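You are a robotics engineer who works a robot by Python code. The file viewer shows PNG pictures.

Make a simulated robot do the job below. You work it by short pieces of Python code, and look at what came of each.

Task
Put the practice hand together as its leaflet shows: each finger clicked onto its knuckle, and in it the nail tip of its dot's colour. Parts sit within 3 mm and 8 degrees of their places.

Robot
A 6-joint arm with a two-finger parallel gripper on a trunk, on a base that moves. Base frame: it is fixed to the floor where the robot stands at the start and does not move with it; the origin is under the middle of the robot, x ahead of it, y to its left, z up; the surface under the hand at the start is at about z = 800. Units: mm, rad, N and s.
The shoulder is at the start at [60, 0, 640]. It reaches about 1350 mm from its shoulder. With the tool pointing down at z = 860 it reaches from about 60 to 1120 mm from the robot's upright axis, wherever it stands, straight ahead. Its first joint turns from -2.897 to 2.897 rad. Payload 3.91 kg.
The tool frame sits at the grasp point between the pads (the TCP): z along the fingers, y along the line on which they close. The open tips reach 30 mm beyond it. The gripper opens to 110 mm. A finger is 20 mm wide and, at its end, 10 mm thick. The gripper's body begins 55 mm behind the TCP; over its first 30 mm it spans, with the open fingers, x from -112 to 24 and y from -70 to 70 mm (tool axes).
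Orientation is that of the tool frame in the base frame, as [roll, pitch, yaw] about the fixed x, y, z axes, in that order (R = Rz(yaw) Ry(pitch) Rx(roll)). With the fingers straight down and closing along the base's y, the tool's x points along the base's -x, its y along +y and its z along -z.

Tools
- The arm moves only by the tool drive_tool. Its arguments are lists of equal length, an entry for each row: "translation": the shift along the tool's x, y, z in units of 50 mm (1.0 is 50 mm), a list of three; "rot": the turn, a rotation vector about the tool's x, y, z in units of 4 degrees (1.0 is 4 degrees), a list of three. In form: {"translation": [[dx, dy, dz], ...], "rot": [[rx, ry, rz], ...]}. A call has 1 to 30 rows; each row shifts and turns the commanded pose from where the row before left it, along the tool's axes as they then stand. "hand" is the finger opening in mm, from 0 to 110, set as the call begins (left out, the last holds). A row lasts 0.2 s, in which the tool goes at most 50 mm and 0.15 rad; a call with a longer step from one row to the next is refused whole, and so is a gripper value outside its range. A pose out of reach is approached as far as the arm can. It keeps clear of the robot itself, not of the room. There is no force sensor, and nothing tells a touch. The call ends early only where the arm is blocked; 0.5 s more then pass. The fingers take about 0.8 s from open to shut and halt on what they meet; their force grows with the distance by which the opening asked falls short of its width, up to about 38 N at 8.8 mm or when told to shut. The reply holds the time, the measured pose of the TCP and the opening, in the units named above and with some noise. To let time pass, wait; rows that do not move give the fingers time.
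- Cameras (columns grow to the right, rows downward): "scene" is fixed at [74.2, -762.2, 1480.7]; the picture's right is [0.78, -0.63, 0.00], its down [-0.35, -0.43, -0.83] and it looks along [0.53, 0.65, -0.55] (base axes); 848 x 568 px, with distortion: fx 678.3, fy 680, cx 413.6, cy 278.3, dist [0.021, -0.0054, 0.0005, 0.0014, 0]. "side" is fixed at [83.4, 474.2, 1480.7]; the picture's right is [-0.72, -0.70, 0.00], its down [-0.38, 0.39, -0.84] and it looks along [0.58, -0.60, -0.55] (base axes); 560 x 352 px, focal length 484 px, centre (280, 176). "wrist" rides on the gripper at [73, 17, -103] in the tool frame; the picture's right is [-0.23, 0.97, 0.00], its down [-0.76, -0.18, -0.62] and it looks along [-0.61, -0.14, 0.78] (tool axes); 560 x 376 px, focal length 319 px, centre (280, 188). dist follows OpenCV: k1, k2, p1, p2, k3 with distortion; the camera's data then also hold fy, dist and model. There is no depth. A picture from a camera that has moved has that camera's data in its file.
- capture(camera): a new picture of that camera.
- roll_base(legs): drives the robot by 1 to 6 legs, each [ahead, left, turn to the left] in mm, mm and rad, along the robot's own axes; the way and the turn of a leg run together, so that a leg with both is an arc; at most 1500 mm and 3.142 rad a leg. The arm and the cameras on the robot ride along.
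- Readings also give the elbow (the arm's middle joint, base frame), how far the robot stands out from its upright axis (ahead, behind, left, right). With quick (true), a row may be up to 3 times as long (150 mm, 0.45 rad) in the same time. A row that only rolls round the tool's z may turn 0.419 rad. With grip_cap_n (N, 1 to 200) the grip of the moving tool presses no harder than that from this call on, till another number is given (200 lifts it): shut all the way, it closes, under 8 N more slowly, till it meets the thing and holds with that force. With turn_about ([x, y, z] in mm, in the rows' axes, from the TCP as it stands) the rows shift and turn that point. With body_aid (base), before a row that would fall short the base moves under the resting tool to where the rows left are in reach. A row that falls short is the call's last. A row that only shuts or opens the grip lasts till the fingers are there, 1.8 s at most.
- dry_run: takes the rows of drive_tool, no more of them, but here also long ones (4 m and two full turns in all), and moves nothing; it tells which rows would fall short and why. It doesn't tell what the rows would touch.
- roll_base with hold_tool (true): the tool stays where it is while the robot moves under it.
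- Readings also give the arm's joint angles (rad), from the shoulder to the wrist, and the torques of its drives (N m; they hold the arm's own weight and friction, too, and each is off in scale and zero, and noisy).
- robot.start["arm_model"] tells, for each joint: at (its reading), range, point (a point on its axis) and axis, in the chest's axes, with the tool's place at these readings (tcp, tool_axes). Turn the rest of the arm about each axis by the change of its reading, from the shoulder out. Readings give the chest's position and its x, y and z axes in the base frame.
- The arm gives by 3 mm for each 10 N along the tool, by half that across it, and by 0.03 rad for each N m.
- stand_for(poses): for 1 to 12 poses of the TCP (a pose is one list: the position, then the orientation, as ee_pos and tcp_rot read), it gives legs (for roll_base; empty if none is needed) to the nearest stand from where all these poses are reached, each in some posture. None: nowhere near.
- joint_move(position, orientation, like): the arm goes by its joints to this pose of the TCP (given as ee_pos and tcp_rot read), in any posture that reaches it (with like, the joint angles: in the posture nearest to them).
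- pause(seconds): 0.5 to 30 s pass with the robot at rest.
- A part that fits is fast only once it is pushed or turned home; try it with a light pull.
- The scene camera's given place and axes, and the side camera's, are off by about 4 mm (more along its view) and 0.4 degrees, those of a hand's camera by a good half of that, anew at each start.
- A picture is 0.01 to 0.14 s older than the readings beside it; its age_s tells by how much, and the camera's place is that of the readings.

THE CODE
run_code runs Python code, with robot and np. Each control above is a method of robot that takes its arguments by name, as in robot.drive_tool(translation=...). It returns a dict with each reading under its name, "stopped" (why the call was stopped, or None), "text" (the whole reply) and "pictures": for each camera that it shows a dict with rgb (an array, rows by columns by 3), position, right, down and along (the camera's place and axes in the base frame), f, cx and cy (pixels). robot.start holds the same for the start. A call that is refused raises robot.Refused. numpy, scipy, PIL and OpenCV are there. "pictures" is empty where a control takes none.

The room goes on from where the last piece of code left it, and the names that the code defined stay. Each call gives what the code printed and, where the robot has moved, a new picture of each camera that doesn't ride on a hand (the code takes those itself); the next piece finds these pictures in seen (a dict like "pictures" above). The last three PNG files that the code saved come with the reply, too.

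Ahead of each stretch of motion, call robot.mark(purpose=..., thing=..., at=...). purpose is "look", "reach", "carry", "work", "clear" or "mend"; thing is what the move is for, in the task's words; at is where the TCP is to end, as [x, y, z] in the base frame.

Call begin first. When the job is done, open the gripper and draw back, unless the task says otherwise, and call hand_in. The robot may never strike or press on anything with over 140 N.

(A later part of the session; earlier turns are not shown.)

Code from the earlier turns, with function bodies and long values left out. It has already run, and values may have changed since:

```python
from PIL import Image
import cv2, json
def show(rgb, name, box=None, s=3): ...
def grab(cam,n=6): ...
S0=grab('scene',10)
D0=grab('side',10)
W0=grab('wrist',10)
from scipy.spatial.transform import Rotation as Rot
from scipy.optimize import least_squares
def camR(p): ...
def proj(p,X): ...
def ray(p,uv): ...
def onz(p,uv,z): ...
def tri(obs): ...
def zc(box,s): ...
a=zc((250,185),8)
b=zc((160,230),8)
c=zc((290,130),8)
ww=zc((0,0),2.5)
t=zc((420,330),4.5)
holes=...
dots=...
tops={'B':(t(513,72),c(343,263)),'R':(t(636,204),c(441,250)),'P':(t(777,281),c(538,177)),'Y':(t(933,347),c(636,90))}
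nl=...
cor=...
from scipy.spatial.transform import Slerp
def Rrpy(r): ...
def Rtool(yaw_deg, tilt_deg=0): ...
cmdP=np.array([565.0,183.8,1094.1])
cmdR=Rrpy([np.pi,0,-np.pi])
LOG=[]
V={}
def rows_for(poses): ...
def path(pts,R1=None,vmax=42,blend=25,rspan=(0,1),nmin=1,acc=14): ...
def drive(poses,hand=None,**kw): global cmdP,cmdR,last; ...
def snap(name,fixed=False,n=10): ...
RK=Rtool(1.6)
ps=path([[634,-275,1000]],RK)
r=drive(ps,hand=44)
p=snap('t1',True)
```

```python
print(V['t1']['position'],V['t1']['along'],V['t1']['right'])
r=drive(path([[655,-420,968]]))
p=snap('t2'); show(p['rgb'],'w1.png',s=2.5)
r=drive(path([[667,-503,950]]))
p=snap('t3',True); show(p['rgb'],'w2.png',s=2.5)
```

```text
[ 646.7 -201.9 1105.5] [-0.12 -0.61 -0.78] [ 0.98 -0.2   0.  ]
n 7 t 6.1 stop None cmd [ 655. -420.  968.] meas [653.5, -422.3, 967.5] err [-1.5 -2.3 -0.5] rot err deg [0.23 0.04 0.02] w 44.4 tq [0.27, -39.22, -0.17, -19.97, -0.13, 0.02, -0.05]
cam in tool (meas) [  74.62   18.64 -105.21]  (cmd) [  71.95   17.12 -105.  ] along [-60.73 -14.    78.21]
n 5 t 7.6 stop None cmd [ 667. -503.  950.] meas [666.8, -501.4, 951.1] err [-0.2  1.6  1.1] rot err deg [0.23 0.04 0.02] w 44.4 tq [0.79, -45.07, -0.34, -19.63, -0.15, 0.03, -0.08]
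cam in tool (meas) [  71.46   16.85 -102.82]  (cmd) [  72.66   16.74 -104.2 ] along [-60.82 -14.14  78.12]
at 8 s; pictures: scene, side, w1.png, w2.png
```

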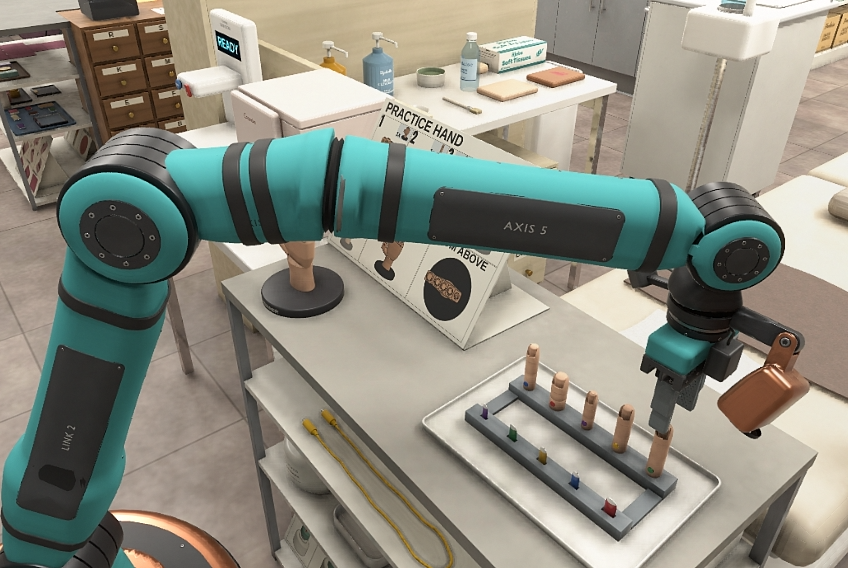

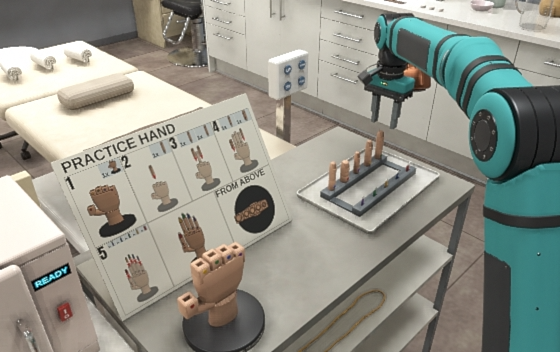

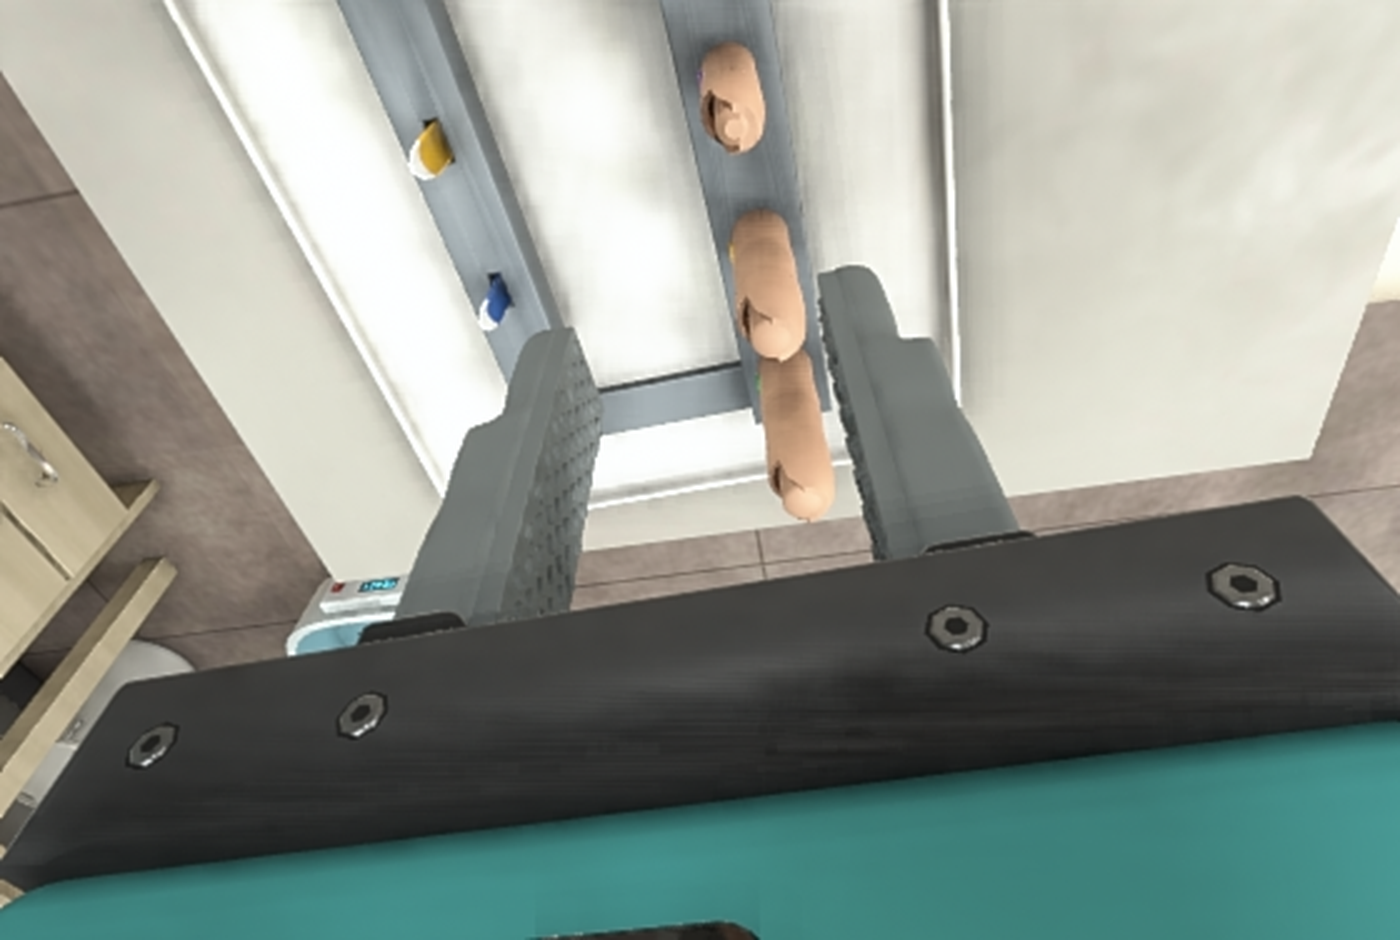

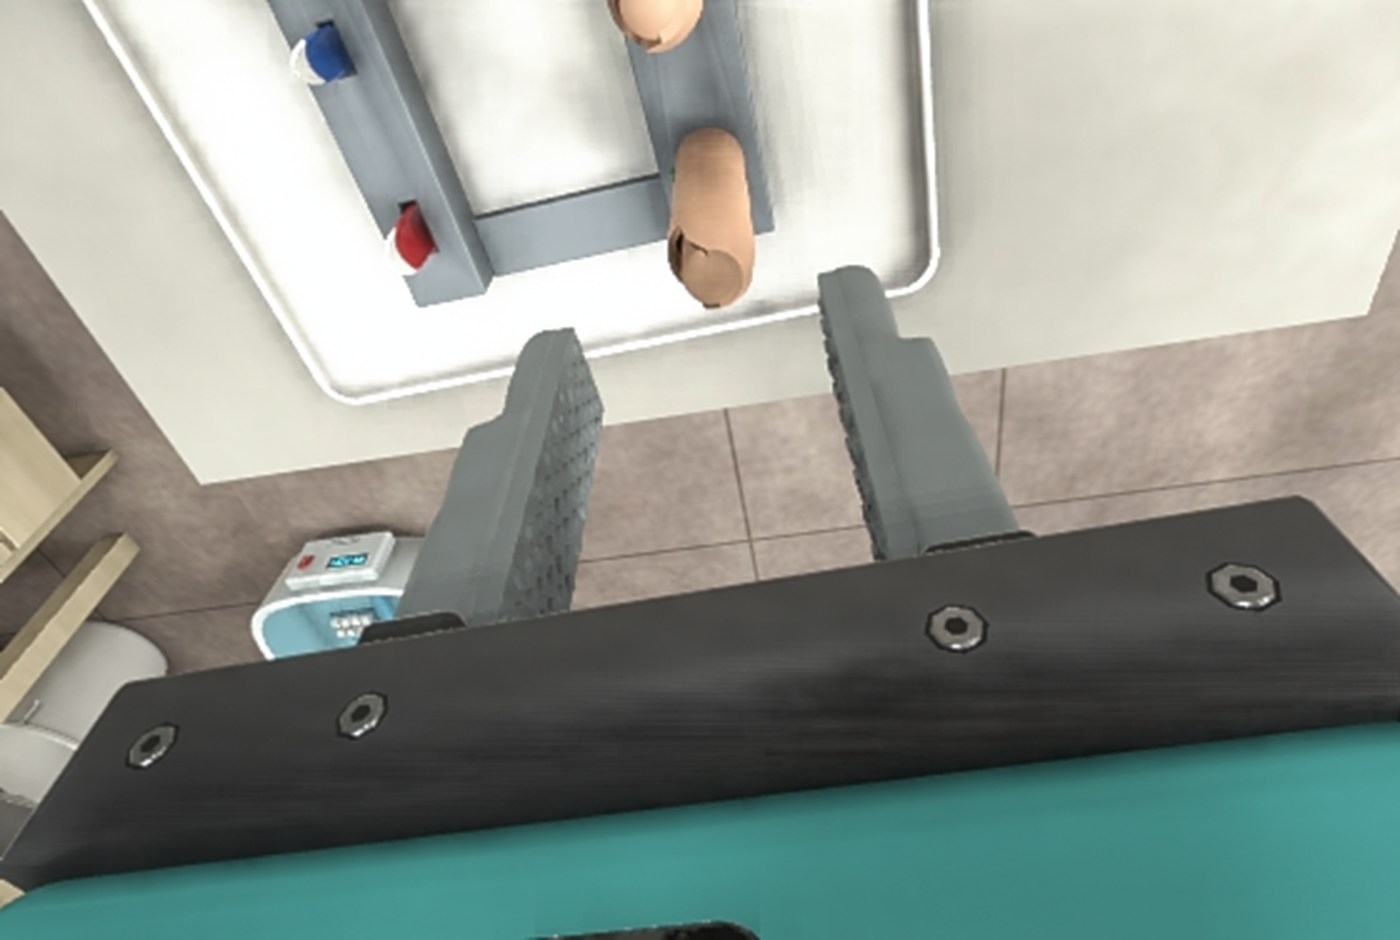

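```python
def crop(p,box,s,grid=0):
    im=Image.fromarray(p['rgb']).crop(box).resize((int((box[2]-box[0])*s),int((box[3]-box[1])*s)),Image.BICUBIC)
    if grid:
        from PIL import ImageDraw
        d=ImageDraw.Draw(im)
        for x in range((box[0]//grid+1)*grid,box[2],grid):
            d.line([((x-box[0])*s,0),((x-box[0])*s,8)],fill=(255,0,0)); d.text(((x-box[0])*s+2,8),str(x),fill=(255,0,0))
        for y in range((box[1]//grid+1)*grid,box[3],grid):
            d.line([(0,(y-box[1])*s),(8,(y-box[1])*s)],fill=(255,0,0)); d.text((10,(y-box[1])*s-4),str(y),fill=(255,0,0))
    return im
def hcat(ims,name):
    H=max(i.height for i in ims); o=Image.new('RGB',(sum(i.width for i in ims),H)); x=0
    for i in ims: o.paste(i,(x,0)); x+=i.width
    o.save(name)
hcat([crop(V['t3'],(250,40,320,130),10,10),crop(V['t2'],(270,10,340,150),7,10)],'a.png')
hcat([crop(V['t3'],(105,0,205,130),8,10),crop(V['t2'],(150,35,220,145),9,10)],'b.png')
hcat([crop(S0,(610,395,690,490),10,10),crop(S0,(560,465,630,530),9,10)],'c.png')
```

```text
at 8 s; pictures: a.png, b.png, c.png
```

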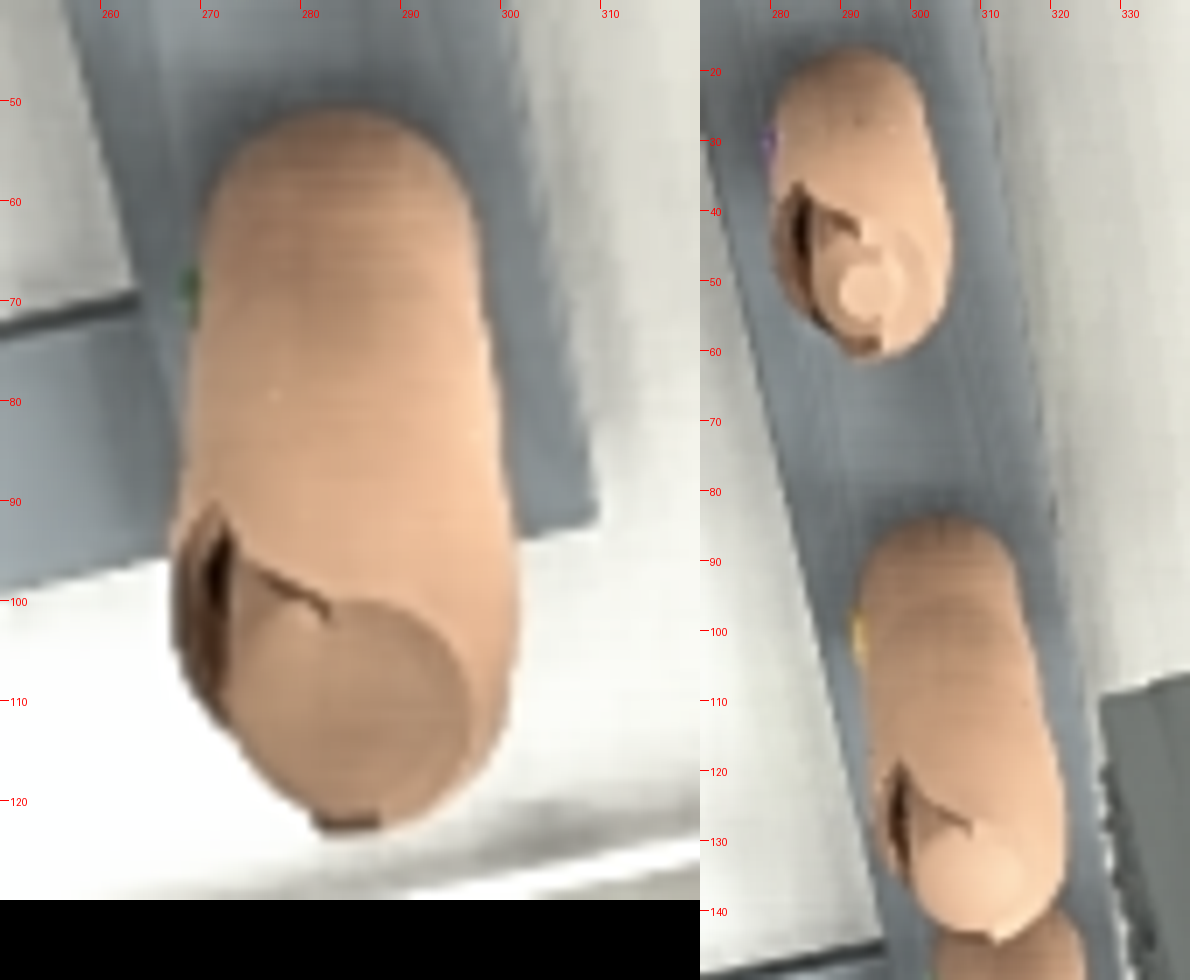

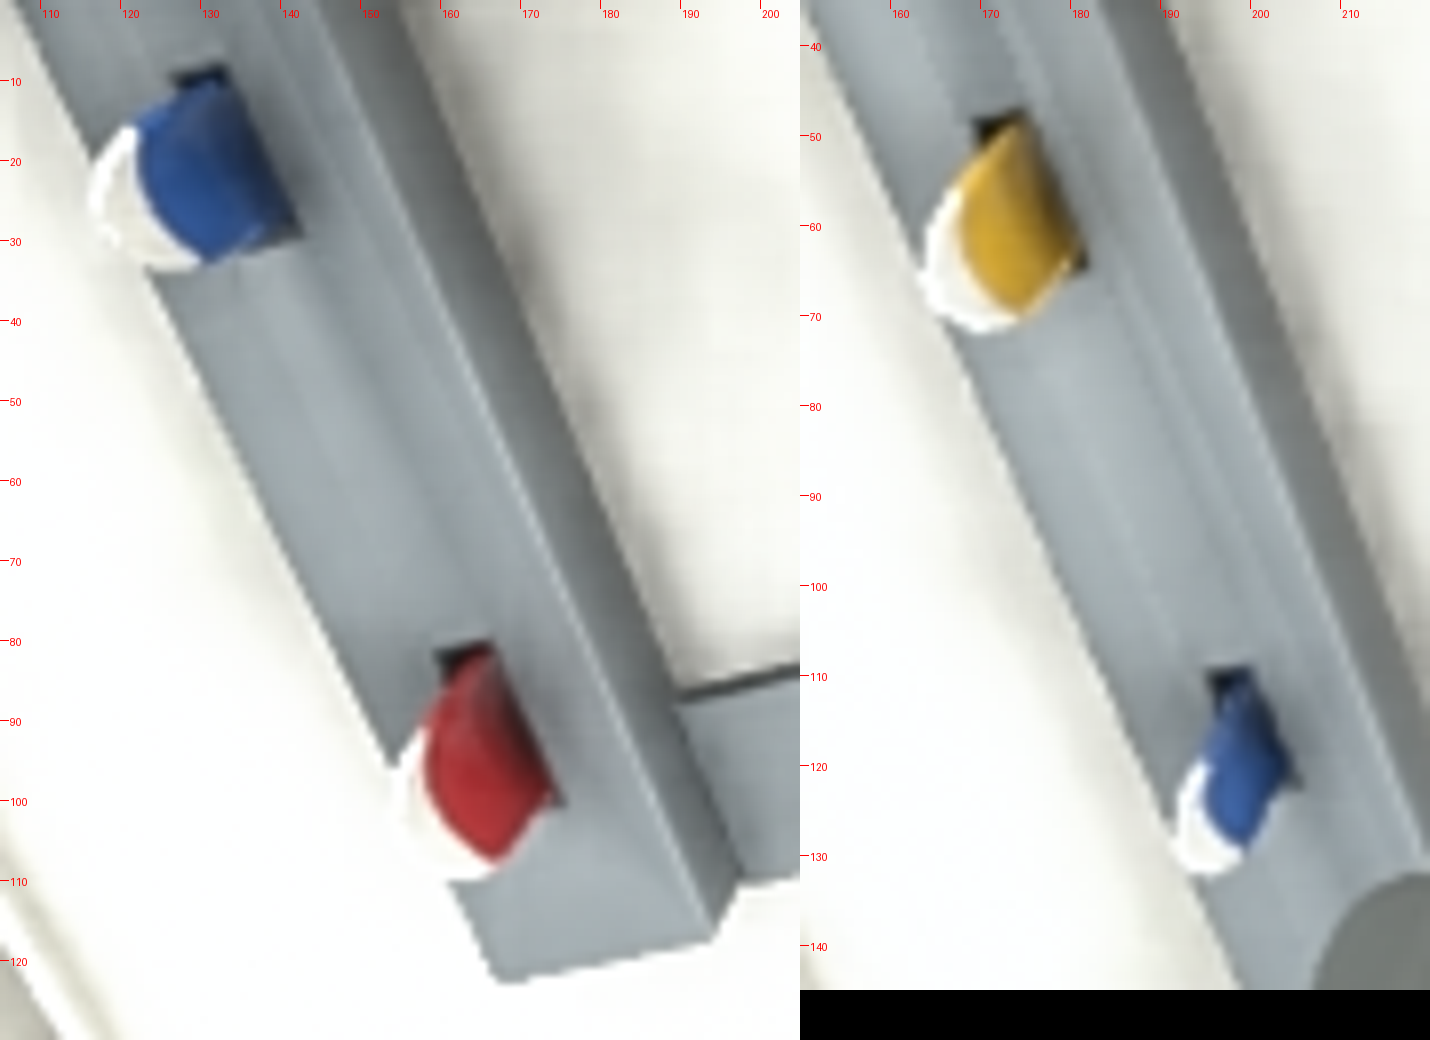

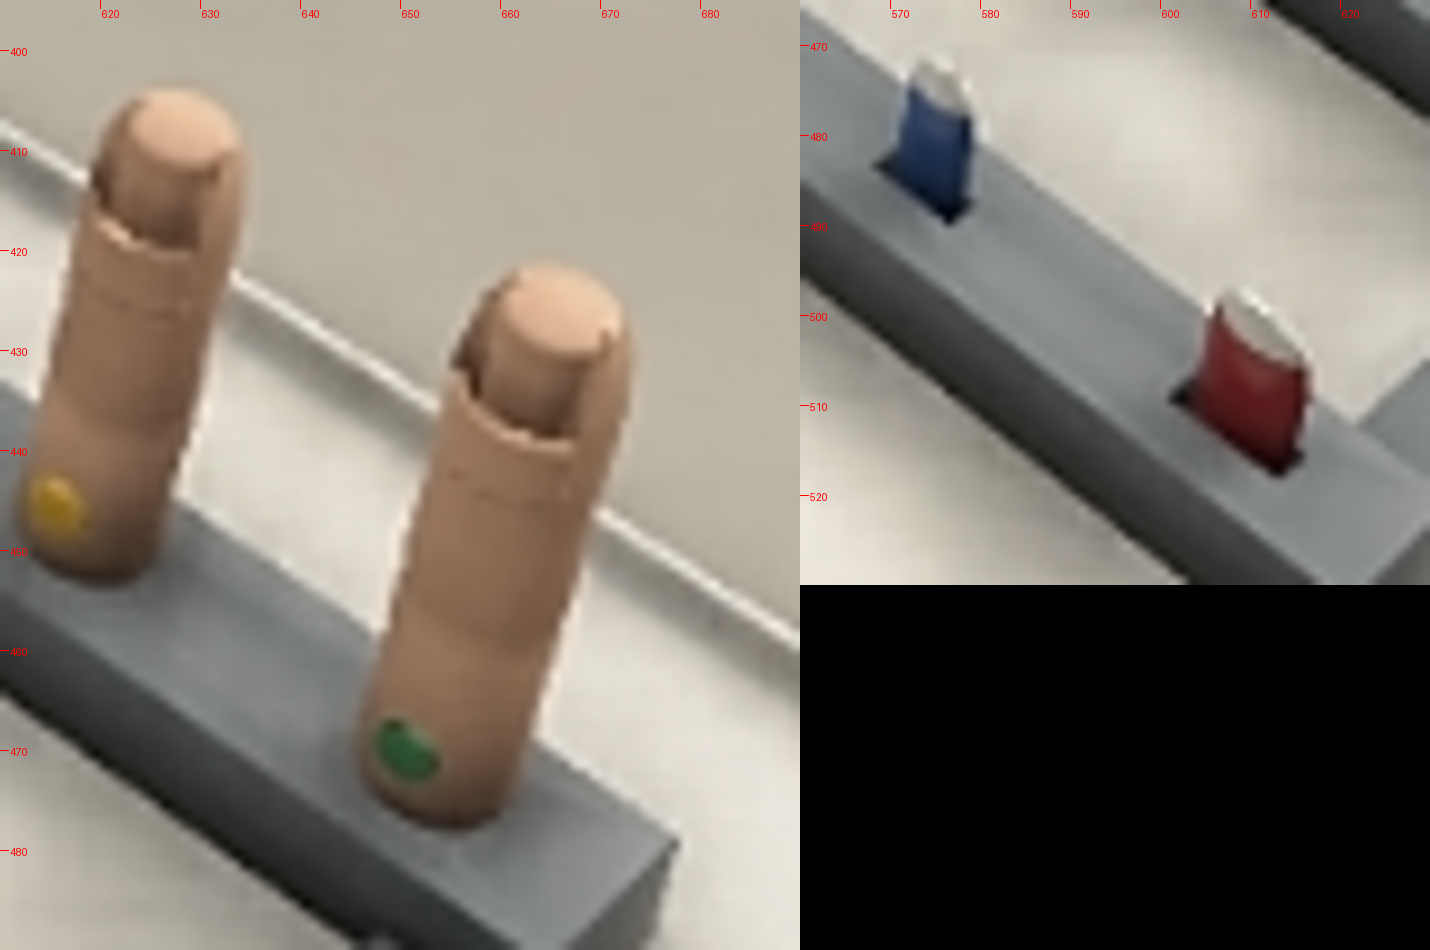

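```python
crop(V['t1'],(195,25,345,115),10,10).save('a.png')
hcat([crop(V['t1'],(225,120,345,245),8,10)],'b.png')
hcat([crop(V['t3'],(200,115,260,185),10,10),crop(V['t3'],(315,95,385,165),10,10)],'c.png')
```

```text
at 8 s; pictures: a.png, b.png, c.png
```

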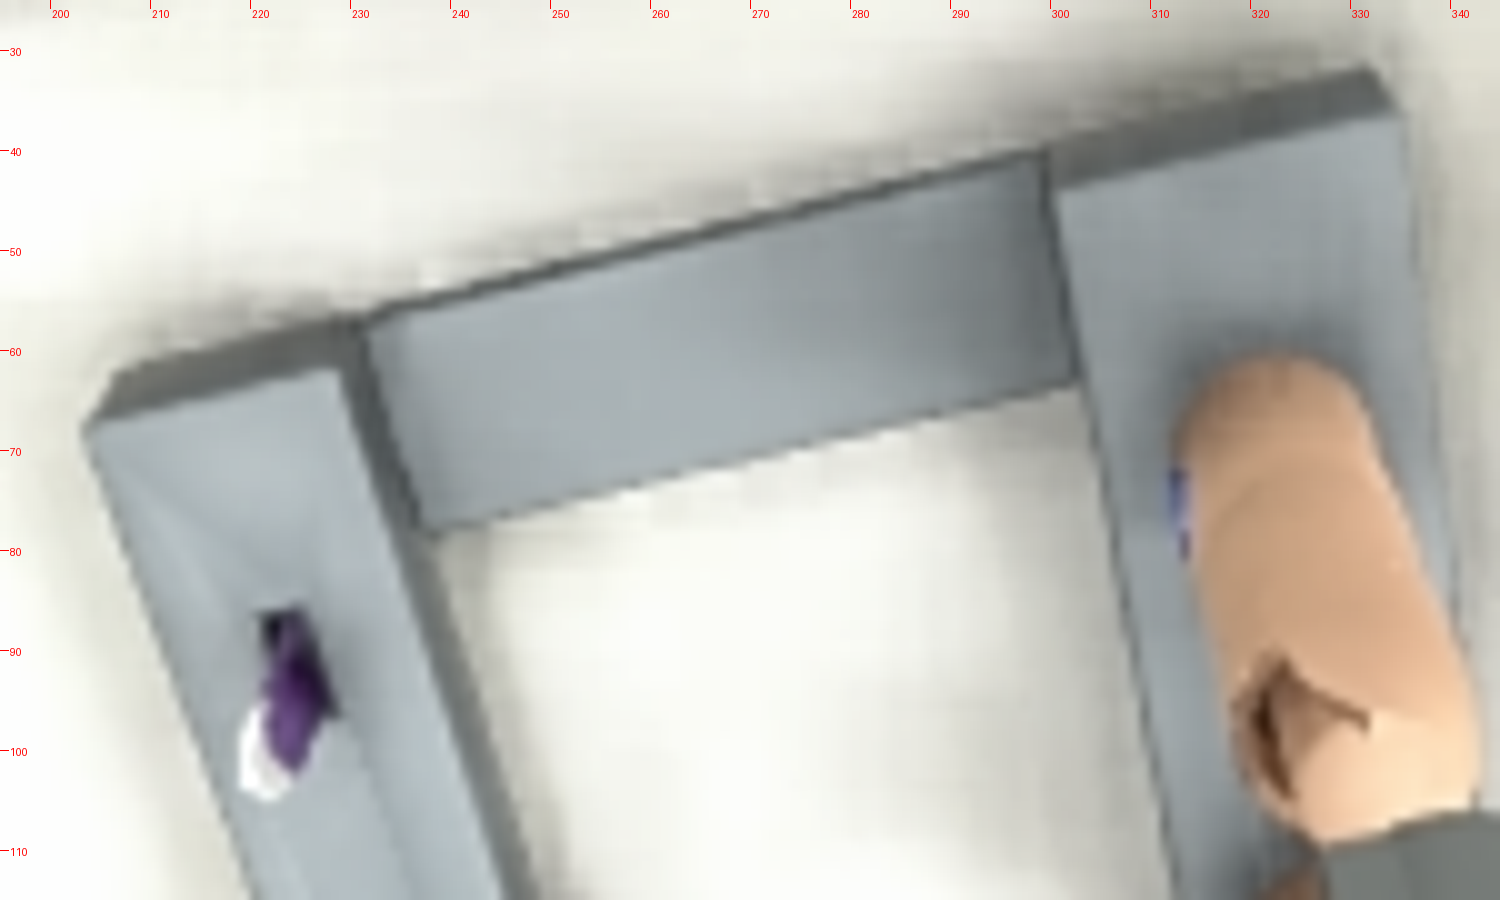

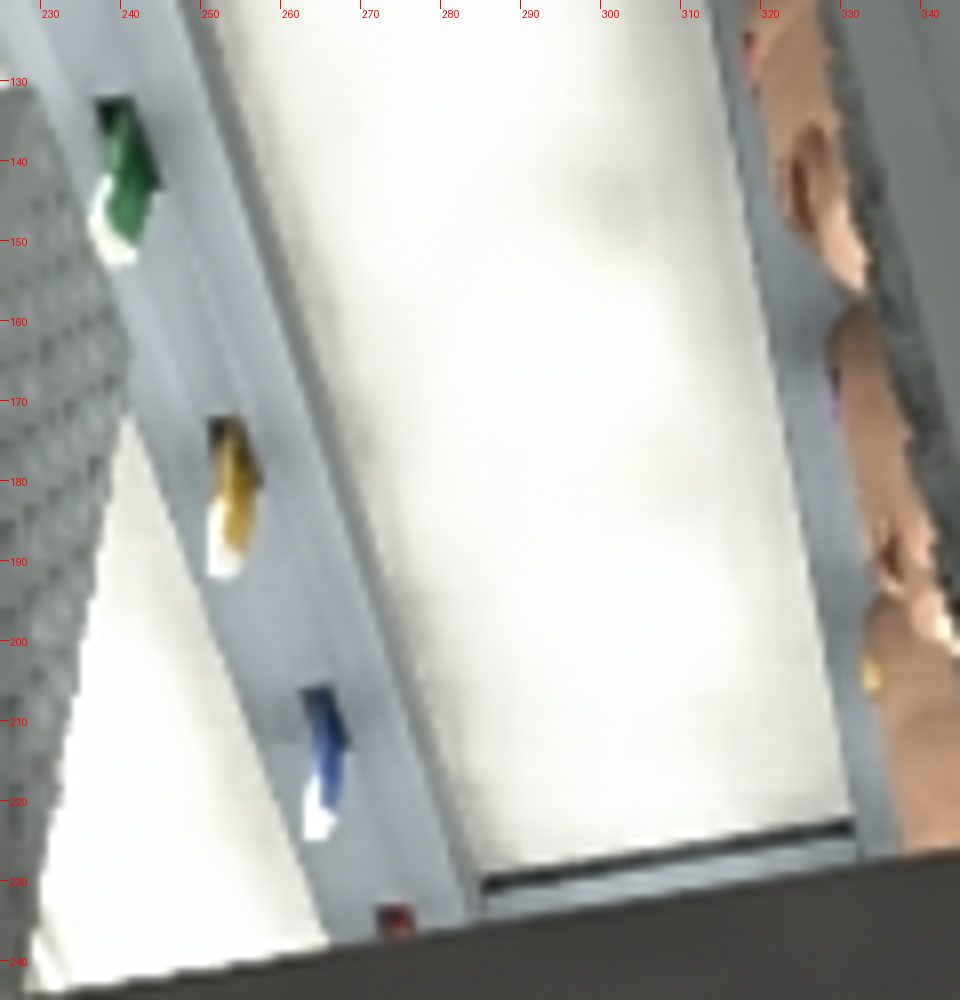

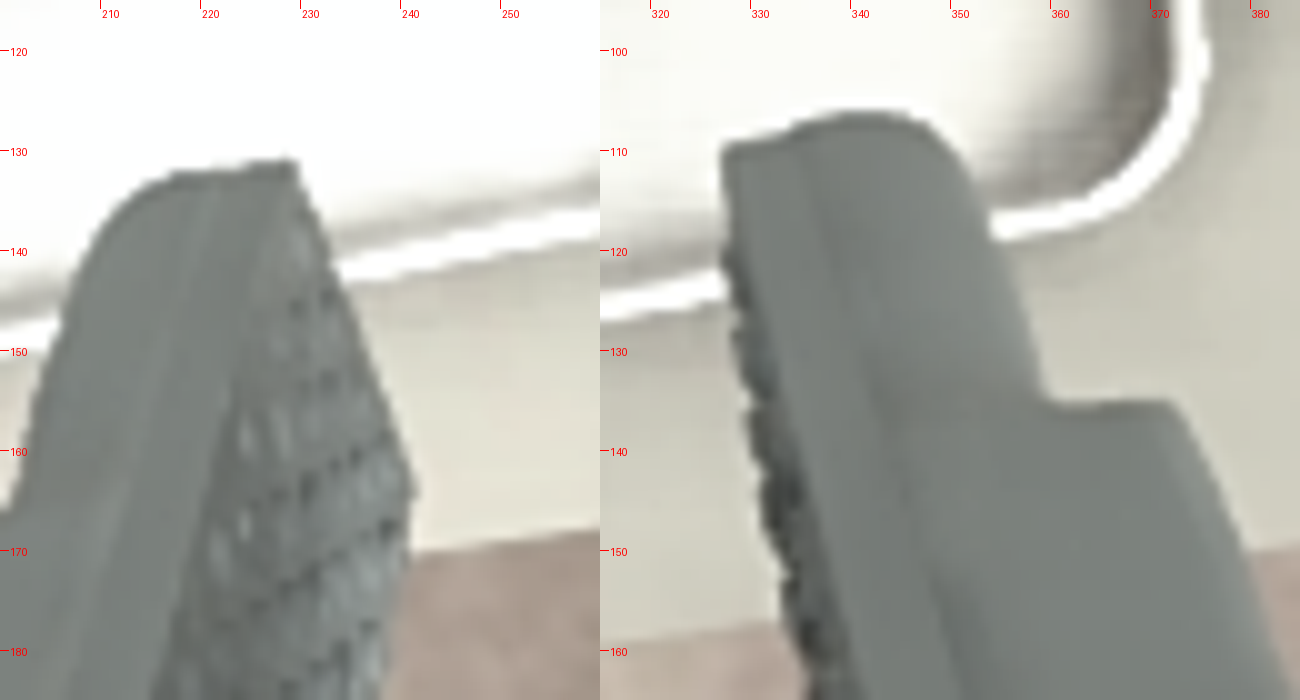

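```python
crop(S0,(458,365,578,470),11,10).save('a.png')
crop(V['t3_d'],(312,125,422,222),11,10).save('b.png')
hcat([crop(V['t2'],(228,135,345,185),7,10),crop(S0,(605,465,685,545),8,10)],'c.png')
```

```text
at 8 s; pictures: a.png, b.png, c.png
```

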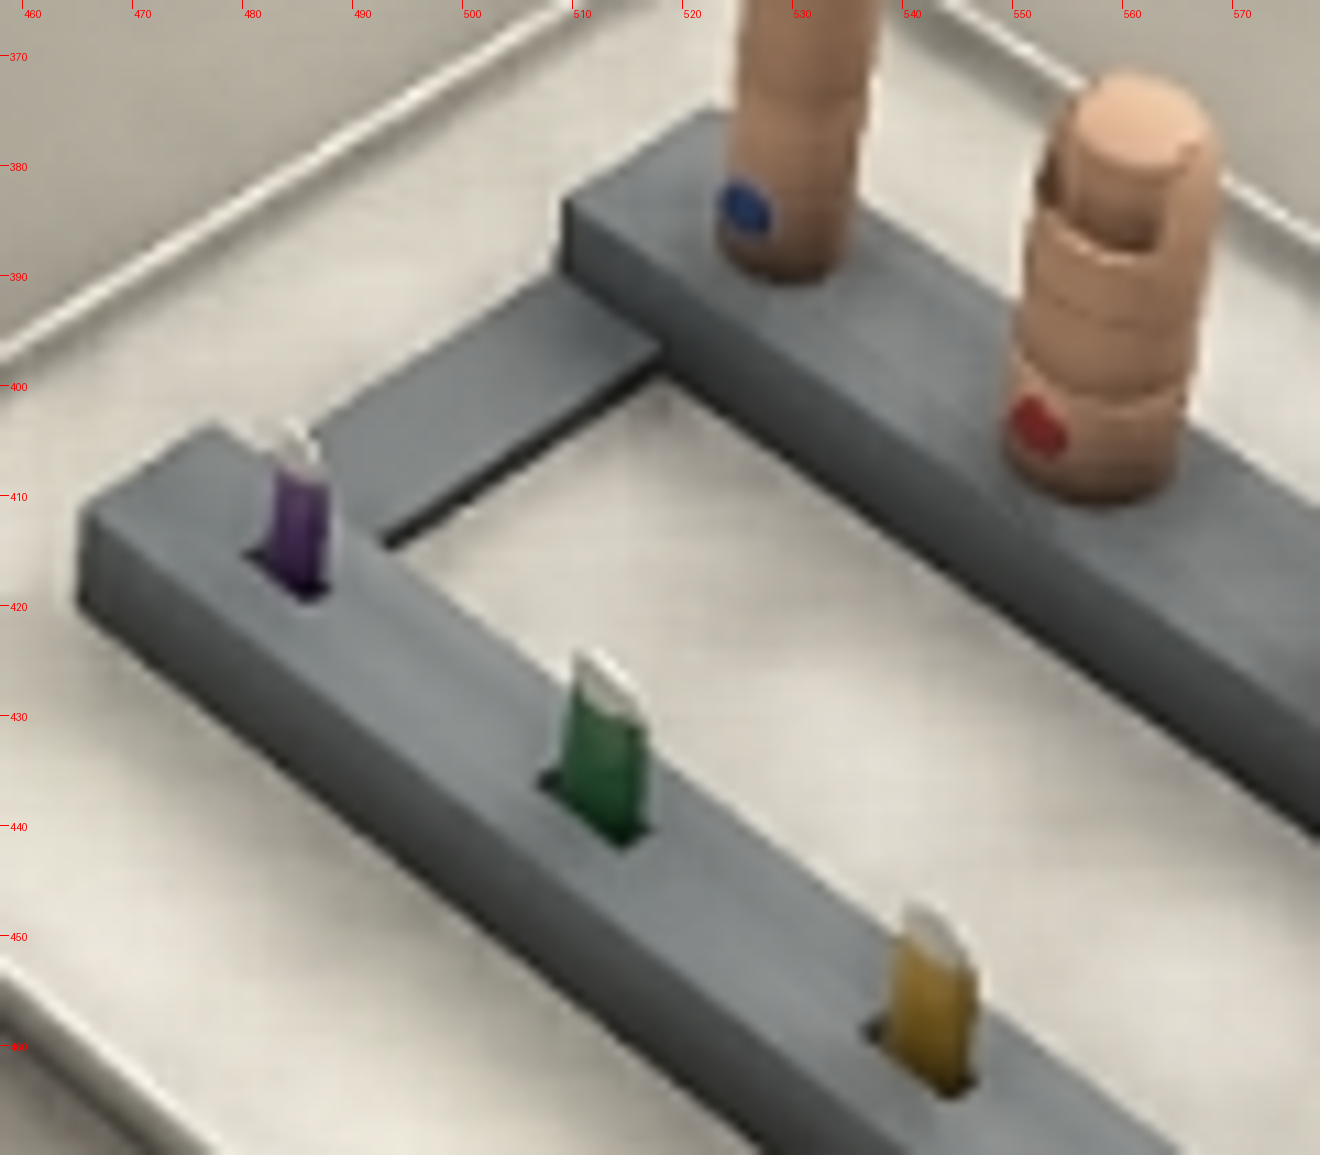

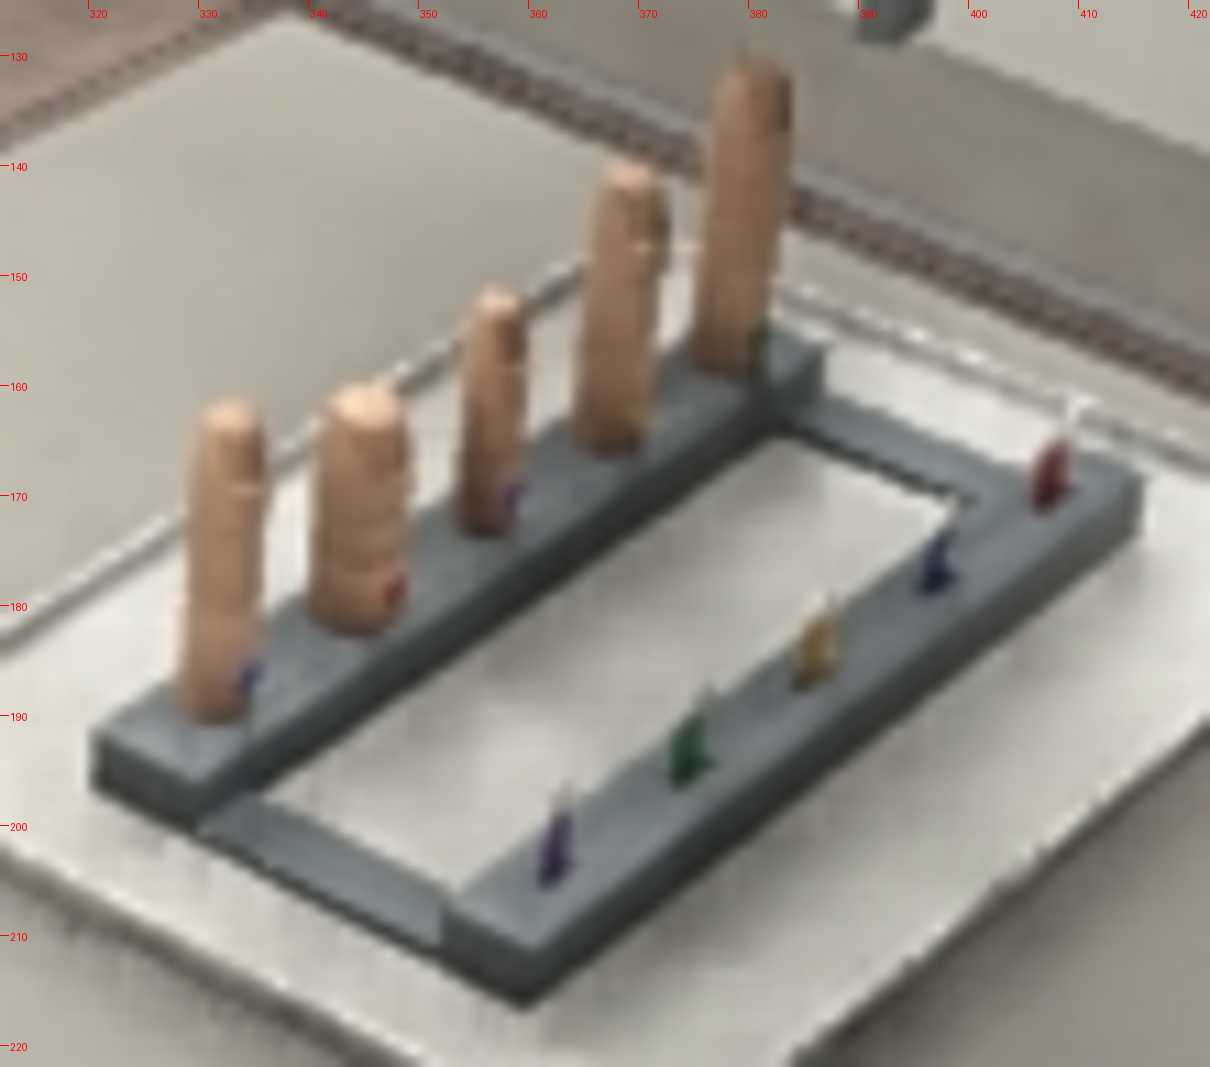

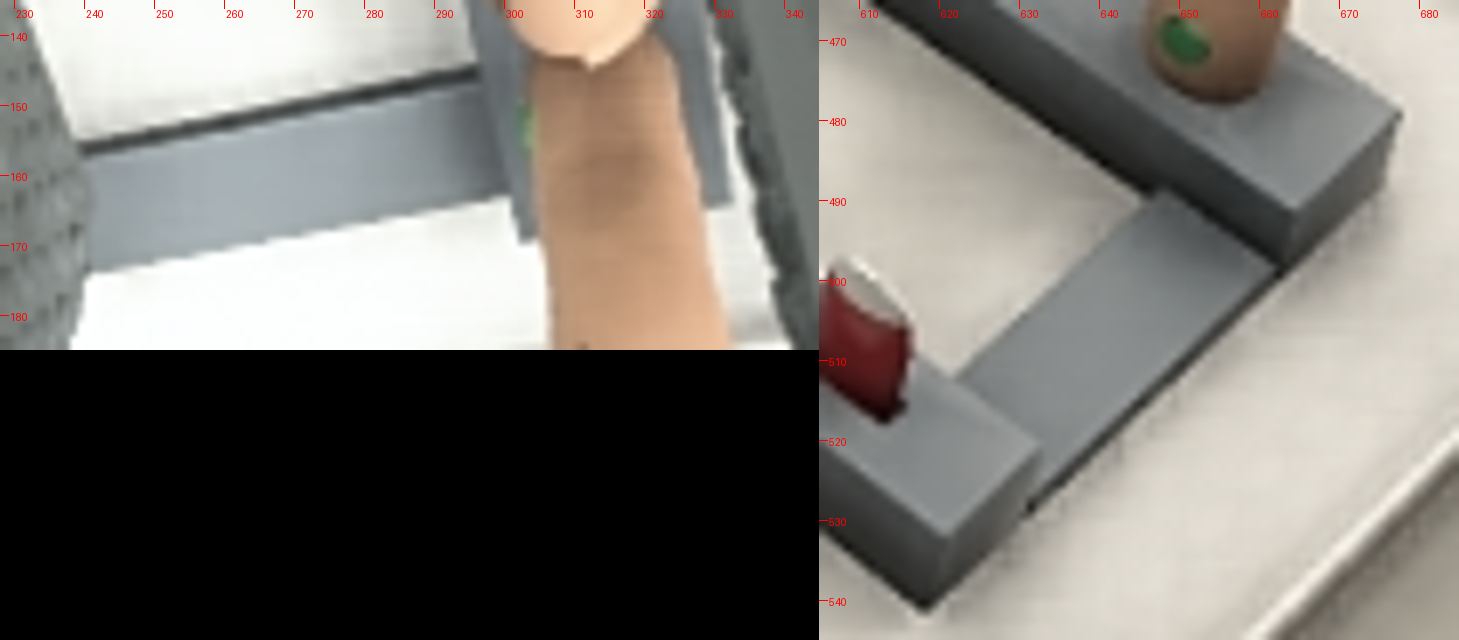

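```python
W0['cmdP']=np.array([565.0,183.8,1094.1]); W0['cmdR']=Rrpy([np.pi,0,-np.pi]); W0['ee']=W0['cmdP']; W0['eR']=Rrpy(robot.start['tcp_rot']); W0['width']=110; W0['q']=np.array(robot.start['joint angles']); V['w0']=W0
Mrot=Rot.from_matrix([camR(V[k])@V[k]['eR'] for k in ['w0','t1','t2','t3']]).mean().as_matrix()  # cam<-tool
print(Mrot*100)
m0=np.array([73,17,-103.])
def toolpose(p):
    Rt=camR(p).T@Mrot; return p['position']-Rt@m0,Rt
OBS=[] # (view, landmark, uv, sigma)
def add(view,d,sig=0.4):
    for k,uv in d.items(): OBS.append((view,k,np.array(uv,float),sig))
add('t1',dict(f1=(300.3,44.0),f2=(335.3,36.0),n1=(203.2,67.7),n2=(229.0,61.6),sPa=(220.5,86.2),sPb=(225.5,85.3),sPc=(229.0,96.6),sGa=(236.9,132.4),sGb=(241.6,131.9),sGc=(245.2,143.4),sYa=(250.9,172.5),sYb=(255.1,172.0),sYc=(258.0,180.9),sBa=(262.5,206.0),sBb=(266.5,205.5),sBc=(268.9,213.2),sRa=(272.0,233.4),sRb=(276.2,233.0)))
add('t2',dict(f3=(302.3,169.7),f4=(332.9,164.1),sYa=(169.1,48.2),sYb=(175.0,46.9),sYc=(182.1,64.8),sBa=(195.1,109.4),sBb=(200.1,108.9),sBc=(205.9,122.7)))
add('t3',dict(f4=(309.8,92.3),n3=(167.3,123.2),n4=(194.0,117.6),sBa=(126.2,9.1),sBb=(133.1,7.8),sBc=(143.0,29.5),sRa=(159.2,81.4),sRb=(166.4,79.9),sRc=(175.9,100.5)))
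add('S',dict(f1=(509.2,383.0),f2=(522.4,374.7),f3=(664.6,491.2),f4=(677.9,479.1),n1=(465.5,411.0),n2=(477.3,403.3),n3=(620.9,532.0),n4=(633.0,520.6),sPa=(479.9,415.4),sPd=(486.0,420.0),sPc=(488.1,418.5),sGa=(506.8,436.1),sGd=(514.7,442.5),sGc=(517.1,440.5),sYa=(536.4,458.7),sYd=(544.5,465.1),sYc=(546.8,463.3),sBa=(568.2,483.4),sBd=(576.6,490.0),sBc=(579.2,488.0),sRa=(601.1,509.1),sRd=(613.2,518.1),sRc=(616.0,515.7)))
add('D',dict(f1=(330.0,196.1),f2=(320.2,191.3),f3=(387.1,156.5),n1=(360.5,211.5),n2=(352.2,207.3),n3=(415.9,168.3)))
hc={'P':[(165,560),(243,546),(274,629),(196,646)],'B':[(368,547),(469,530),(495,618),(394,638)],'G':[(588,516),(725,495),(748,586),(611,609)],'Y':[(861,451),(977,430),(993,519),(876,540)],'R':[(1166,244),(1296,220),(1304,302),(1175,325)]}
for k,cs in hc.items(): add('w0',{'h'+k+n:(140+u/8,v/8) for n,(u,v) in zip('dabc',cs)})
for k,(s_,d_,w_) in holes.items():
    if s_: add('S',{'h'+k+'o':s_},0.3)
    add('D',{'h'+k+'o':d_},0.3)
PAD=[(44.4,1,-1,(229.4,130.7)),(44.4,-1,-1,(241.8,164.0)),(44.4,1,1,(327.2,109.6)),(110,1,-1,(166,144.4)),(110,-1,-1,(181.6,174.8)),(110,1,1,(401.2,94))]
SG={'a':(-1,1),'b':(1,1),'c':(1,-1),'d':(-1,-1),'o':(0,0)}
PAR={} # name:(value, prior mean, prior sigma)
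def par(n,v,s): PAR[n]=[np.array(v,float).ravel(),np.array(v,float).ravel(),np.ones(np.size(v))*s]
par('dm',[0,0,0],2.0);par('dr',[0,0,0],0.005)
for c_ in 'SD': par(c_+'p',[0,0,0],4);par(c_+'r',[0,0,0],0.007)
par('rack',[574,-405,812,0.028],[50,50,50,1]);par('rk',[125,11.5,75,104,50,5],[5,5,9,9,3,3]);par('sw',[11,16,14,13,19],5)
par('hand',[551,143,0-0.04],[50,50,1]);par('hy',[-46,-23,0,23,52],[5,5,.001,5,5]);par('hz',[951,960,964,960,904],20);par('hw',[7.5,9.5,12.5,11,14.5,8.5],3);par('hxR',[0],5)
par('pad',[10,30,0],[.5,.7,.4])
NO='PGYBR'; HO='PBGYR'
def Rz(a): c,s=np.cos(a),np.sin(a); return np.array([[c,-s,0],[s,c,0],[0,0,1]])
def rackpt(P,x,y,z=0): return P['rack'][:3]+Rz(P['rack'][3])@np.array([x,y,z])
def handpt(P,k,x=0,y=0,z=0,key='hand'):
    i=HO.index(k); h=P[key]
    return np.array([h[0],h[1],0])+Rz(h[2])@np.array([x+(P['hxR'][0] if k=='R' else 0),P['hy'][i]+y,P['hz'][i]+z])
def LM(P,n,view=None):
    L,nw,fx0,fx1,pit,st=P['rk']
    if n in P: return P[n]
    if n[0]=='f': return rackpt(P,*{'1':(fx0,L),'2':(fx1,L),'3':(fx0,-L),'4':(fx1,-L)}[n[1]])
    if n[0]=='n': return rackpt(P,*{'1':(-nw,L),'2':(nw,L),'3':(-nw,-L),'4':(nw,-L)}[n[1]])
    sx,sy=SG[n[2]]
    if n[0]=='s': i=NO.index(n[1]); return rackpt(P,sx*st/2,(2-i)*pit+sy*P['sw'][i]/2)
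    if n[0]=='h': return handpt(P,n[1],sx*P['hw'][5]/2,sy*P['hw'][HO.index(n[1])]/2,key=HKEY.get(view,'hand'))
HKEY={}
def mkcam(base,pos,R):
    q={k:v for k,v in base.items()}; q['position']=pos; q['right'],q['down'],q['along']=R; return q
def mount(P): return m0+P['dm'],Rot.from_rotvec(P['dr']).as_matrix()@Mrot
def tpose(P,view):
    Pt,Rt=toolpose(V[view])
    if 'v_'+view in P: d=P['v_'+view]; Pt=Pt+d[:3]; Rt=Rot.from_rotvec(d[3:]).as_matrix()@Rt
    return Pt,Rt
def cam(P,view):
    if view in('S','D'):
        b_=S0 if view=='S' else D0
        return mkcam(b_,b_['position']+P[view+'p'],Rot.from_rotvec(P[view+'r']).as_matrix()@camR(b_))
    m,Rm=mount(P)
    if view=='tool': return mkcam(W0,m,Rm)
    Pt,Rt=tpose(P,view); return mkcam(V[view],Pt+Rt@m,Rm@Rt.T)
VS=[0.7]*3+[0.0007]*3
EXTRA=[]
def solve(verbose=True):
    global P,COV,IDX
    for v in set(o[0] for o in OBS)-{'S','D'}:
        if 'v_'+v not in PAR: par('v_'+v,np.zeros(6),VS)
    ks=list(PAR); x0=np.concatenate([PAR[k][0] for k in ks]); mu=np.concatenate([PAR[k][1] for k in ks]); sg=np.concatenate([PAR[k][2] for k in ks])
    ix=np.cumsum([0]+[len(PAR[k][0]) for k in ks]); IDX={k:slice(ix[i],ix[i+1]) for i,k in enumerate(ks)}
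    un=lambda x:{k:x[IDX[k]] for k in ks}
    vs=sorted(set(o[0] for o in OBS)); G={v:[o for o in OBS if o[0]==v] for v in vs}
    def res(x,rep=False):
        P=un(x); o=[]
        for v in vs:
            e=proj(cam(P,v),[LM(P,g[1],v) for g in G[v]])-np.array([g[2] for g in G[v]])
            if rep: print(v,'rms',np.sqrt((e**2).mean()).round(2),'max',G[v][np.abs(e).max(1).argmax()][1],np.abs(e).max().round(2),P.get('v_'+v,np.zeros(3))[:3])
            o.append((e/np.array([g[3] for g in G[v]])[:,None]).ravel())
        e=proj(cam(P,'tool'),[(sx*P['pad'][0],sy*(w_/2+P['pad'][2]),P['pad'][1]) for w_,sx,sy,_ in PAD])-np.array([q[3] for q in PAD])
        if rep: print('pad',e.ravel())
        o.append(e.ravel()/0.6); o.append((x-mu)/sg)
        for f in EXTRA: o.append(f(P))
        return np.concatenate(o)
    s=least_squares(res,x0,x_scale=np.minimum(sg,1),method='lm'); P=un(s.x); COV=np.linalg.inv(s.jac.T@s.jac)
    for k in ks: PAR[k][0]=P[k].copy()
    if verbose:
        res(s.x,True)
        for k in ks:
            if k[:2]!='v_': f=1000 if k in('dr','Sr','Dr') else 1; print(k,P[k]*f,'+-',np.sqrt(np.diag(COV))[IDX[k]]*f)
solve()
print(np.degrees(P['rack'][3]),np.degrees(P['hand'][2]))
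```

```text
[[-22.68  97.39  -0.07]
 [-76.12 -17.77 -62.37]
 [-60.76 -14.09  78.17]]
D rms 0.17 max n3 0.5 [0. 0. 0.]
S rms 0.2 max f3 0.43 [0. 0. 0.]
t1 rms 0.21 max n2 0.58 [ 0.12 -0.6   0.04]
t2 rms 0.23 max sBb 0.43 [-0.45 -0.41 -0.21]
t3 rms 0.33 max sRc 0.65 [0.17 0.28 0.17]
w0 rms 0.22 max hYc 0.45 [-0.05  0.62  0.03]
pad [ 0.54 -0.22  0.26 -0.58 -0.65  0.31 -0.7  -0.16  0.01  0.51  0.3  -0.04]
dm [ 1.54 -1.06 -0.82] +- [0.55 0.52 0.91]
dr [-1.17 -2.74 -0.03] +- [2.65 3.05 1.89]
Sp [ 5.03  4.51 -2.98] +- [2.55 2.12 2.49]
Sr [-7.16 -1.87  0.65] +- [2.51 2.62 2.  ]
Dp [ 1.96 -0.73  0.53] +- [2.98 1.7  2.96]
Dr [-3.58  1.79  1.34] +- [2.69 2.38 3.32]
rack [ 576.84 -401.59  820.44    0.02] +- [0.56 0.64 1.23 0.  ]
rk [124.99  11.62  75.48 104.78  50.2    4.86] +- [0.31 0.15 0.3  0.33 0.13 0.14]
sw [10.99 13.96 13.34 13.17 16.57] +- [0.37 0.41 0.27 0.21 0.28]
hand [553.66 143.99  -0.05] +- [0.79 0.7  0.  ]
hy [-45.94 -22.89  -0.    23.34  53.24] +- [0.29 0.23 0.   0.22 0.37]
hz [957.78 966.76 970.63 965.72 913.18] +- [1.33 1.34 1.37 1.44 1.77]
hw [ 7.84  9.63 12.56 10.66 13.61  7.98] +- [0.32 0.3  0.29 0.29 0.34 0.13]
hxR [-0.35] +- [0.46]
pad [ 9.55 30.07  0.59] +- [0.15 0.66 0.22]
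1.4204955108360926 -2.675398348952073
at 8 s; pictures: none, as the robot has not moved
```

```python
from PIL import ImageDraw
def over(c,box,s,lines=[],pts=[],img=None,grid=10):
    im=crop(c if img is None else img,box,s,grid); d=ImageDraw.Draw(im)
    f=lambda X:[tuple(q) for q in (proj(c,X)-np.array(box[:2]))*s]
    for L in lines:
        col=(0,255,255)
        if isinstance(L,tuple): L,col=L
        d.line(f(L),fill=col,width=1)
    for X in pts:
        (u,v),=f([X]); d.line([(u-5,v),(u+5,v)],fill=(255,0,255)); d.line([(u,v-5),(u,v+5)],fill=(255,0,255))
    return im
def circ(c,r,R=np.eye(3)): a=np.linspace(0,2*np.pi,41); return np.array(c)+(np.stack([r*np.cos(a),r*np.sin(a),0*a],1))@R.T
def rect(c,hx,hy,R=np.eye(3)): return np.array(c)+np.array([[-hx,-hy,0],[hx,-hy,0],[hx,hy,0],[-hx,hy,0],[-hx,-hy,0]])@R.T
FO='BRPYG'
def fbase(k,z=0): return rackpt(P,(P['rk'][2]+P['rk'][3])/2,(2-FO.index(k))*P['rk'][4],z)
cS,cD=cam(P,'S'),cam(P,'D'); cD['rgb']=V['t3_d']['rgb']
for k,(s_,d_) in tops.items(): X,e=tri([(cS,s_),(cD,d_)]); print(k,X-fbase(k),e)
X,e=tri([(cS,(666.1,426.0)),(cam(P,'t3'),(285.5,111.5))]); print('G',X-fbase('G'),e)
X,e=tri([(cS,(628.1,407.8)),(cam(P,'t2'),(308.8,135.5))]); print('Y',X-fbase('Y'),e)
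for k,(s_,d_) in dots.items(): X,e=tri([(cS,s_),(cD,d_)]); print('dot',k,Rz(-P['rack'][3])@(X-fbase(k)),e)
L=[circ(fbase('G',z),r_) for z,r_ in[(0,9.5),(66,9.5),(81,6.5)]]+[[fbase('G'),fbase('G',81)]]
hcat([over(cam(P,'t3'),(255,40,315,130),10,L),over(cS,(635,410,685,490),11,L),over(cD,(365,122,395,165),14,L)],'a.png')
print(fbase('G'),tpose(P,'t3'),cmdP)
```

```text
B [ 0.38  0.14 74.9 ] [array([ 0., -0.]), array([0., 0.])]
R [ 0.31  0.11 56.53] [array([ 0.2, -0.3]), array([0.1, 0.2])]
P [ 0.49  0.61 60.77] [array([ 0.1, -0.2]), array([0.1, 0.1])]
Y [-0.31  0.94 71.85] [array([-0.1,  0.1]), array([-0. , -0.1])]
G [ 0.17  0.21 79.24] [array([-0.2,  0. ]), array([0.3, 0.3])]
Y [-0.5   0.27 71.35] [array([-0.6,  0.1]), array([0.8, 0.6])]
dot B [-8.4  -0.44 11.19] [array([-0.2,  0.3]), array([-0.1, -0.2])]
dot R [-11.05  -0.12  11.81] [array([-0.1,  0.1]), array([-0.1, -0.1])]
dot P [-7.07  0.14 11.21] [array([-0.2,  0.2]), array([-0.1, -0.1])]
dot Y [-9.62 -0.35 12.53] [array([-0.1,  0.1]), array([-0. , -0.1])]
dot G [-9.08  0.1  10.63] [array([-0.3,  0.5]), array([-0.1, -0.2])]
[ 669.44 -499.72  820.44] (array([ 666.81, -502.74,  951.15]), array([[-0.03,  1.  , -0.  ],
       [ 1.  ,  0.03,  0.  ],
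       [ 0.  , -0.  , -1.  ]])) [ 667. -503.  950.]
at 8 s; pictures: a.png
```

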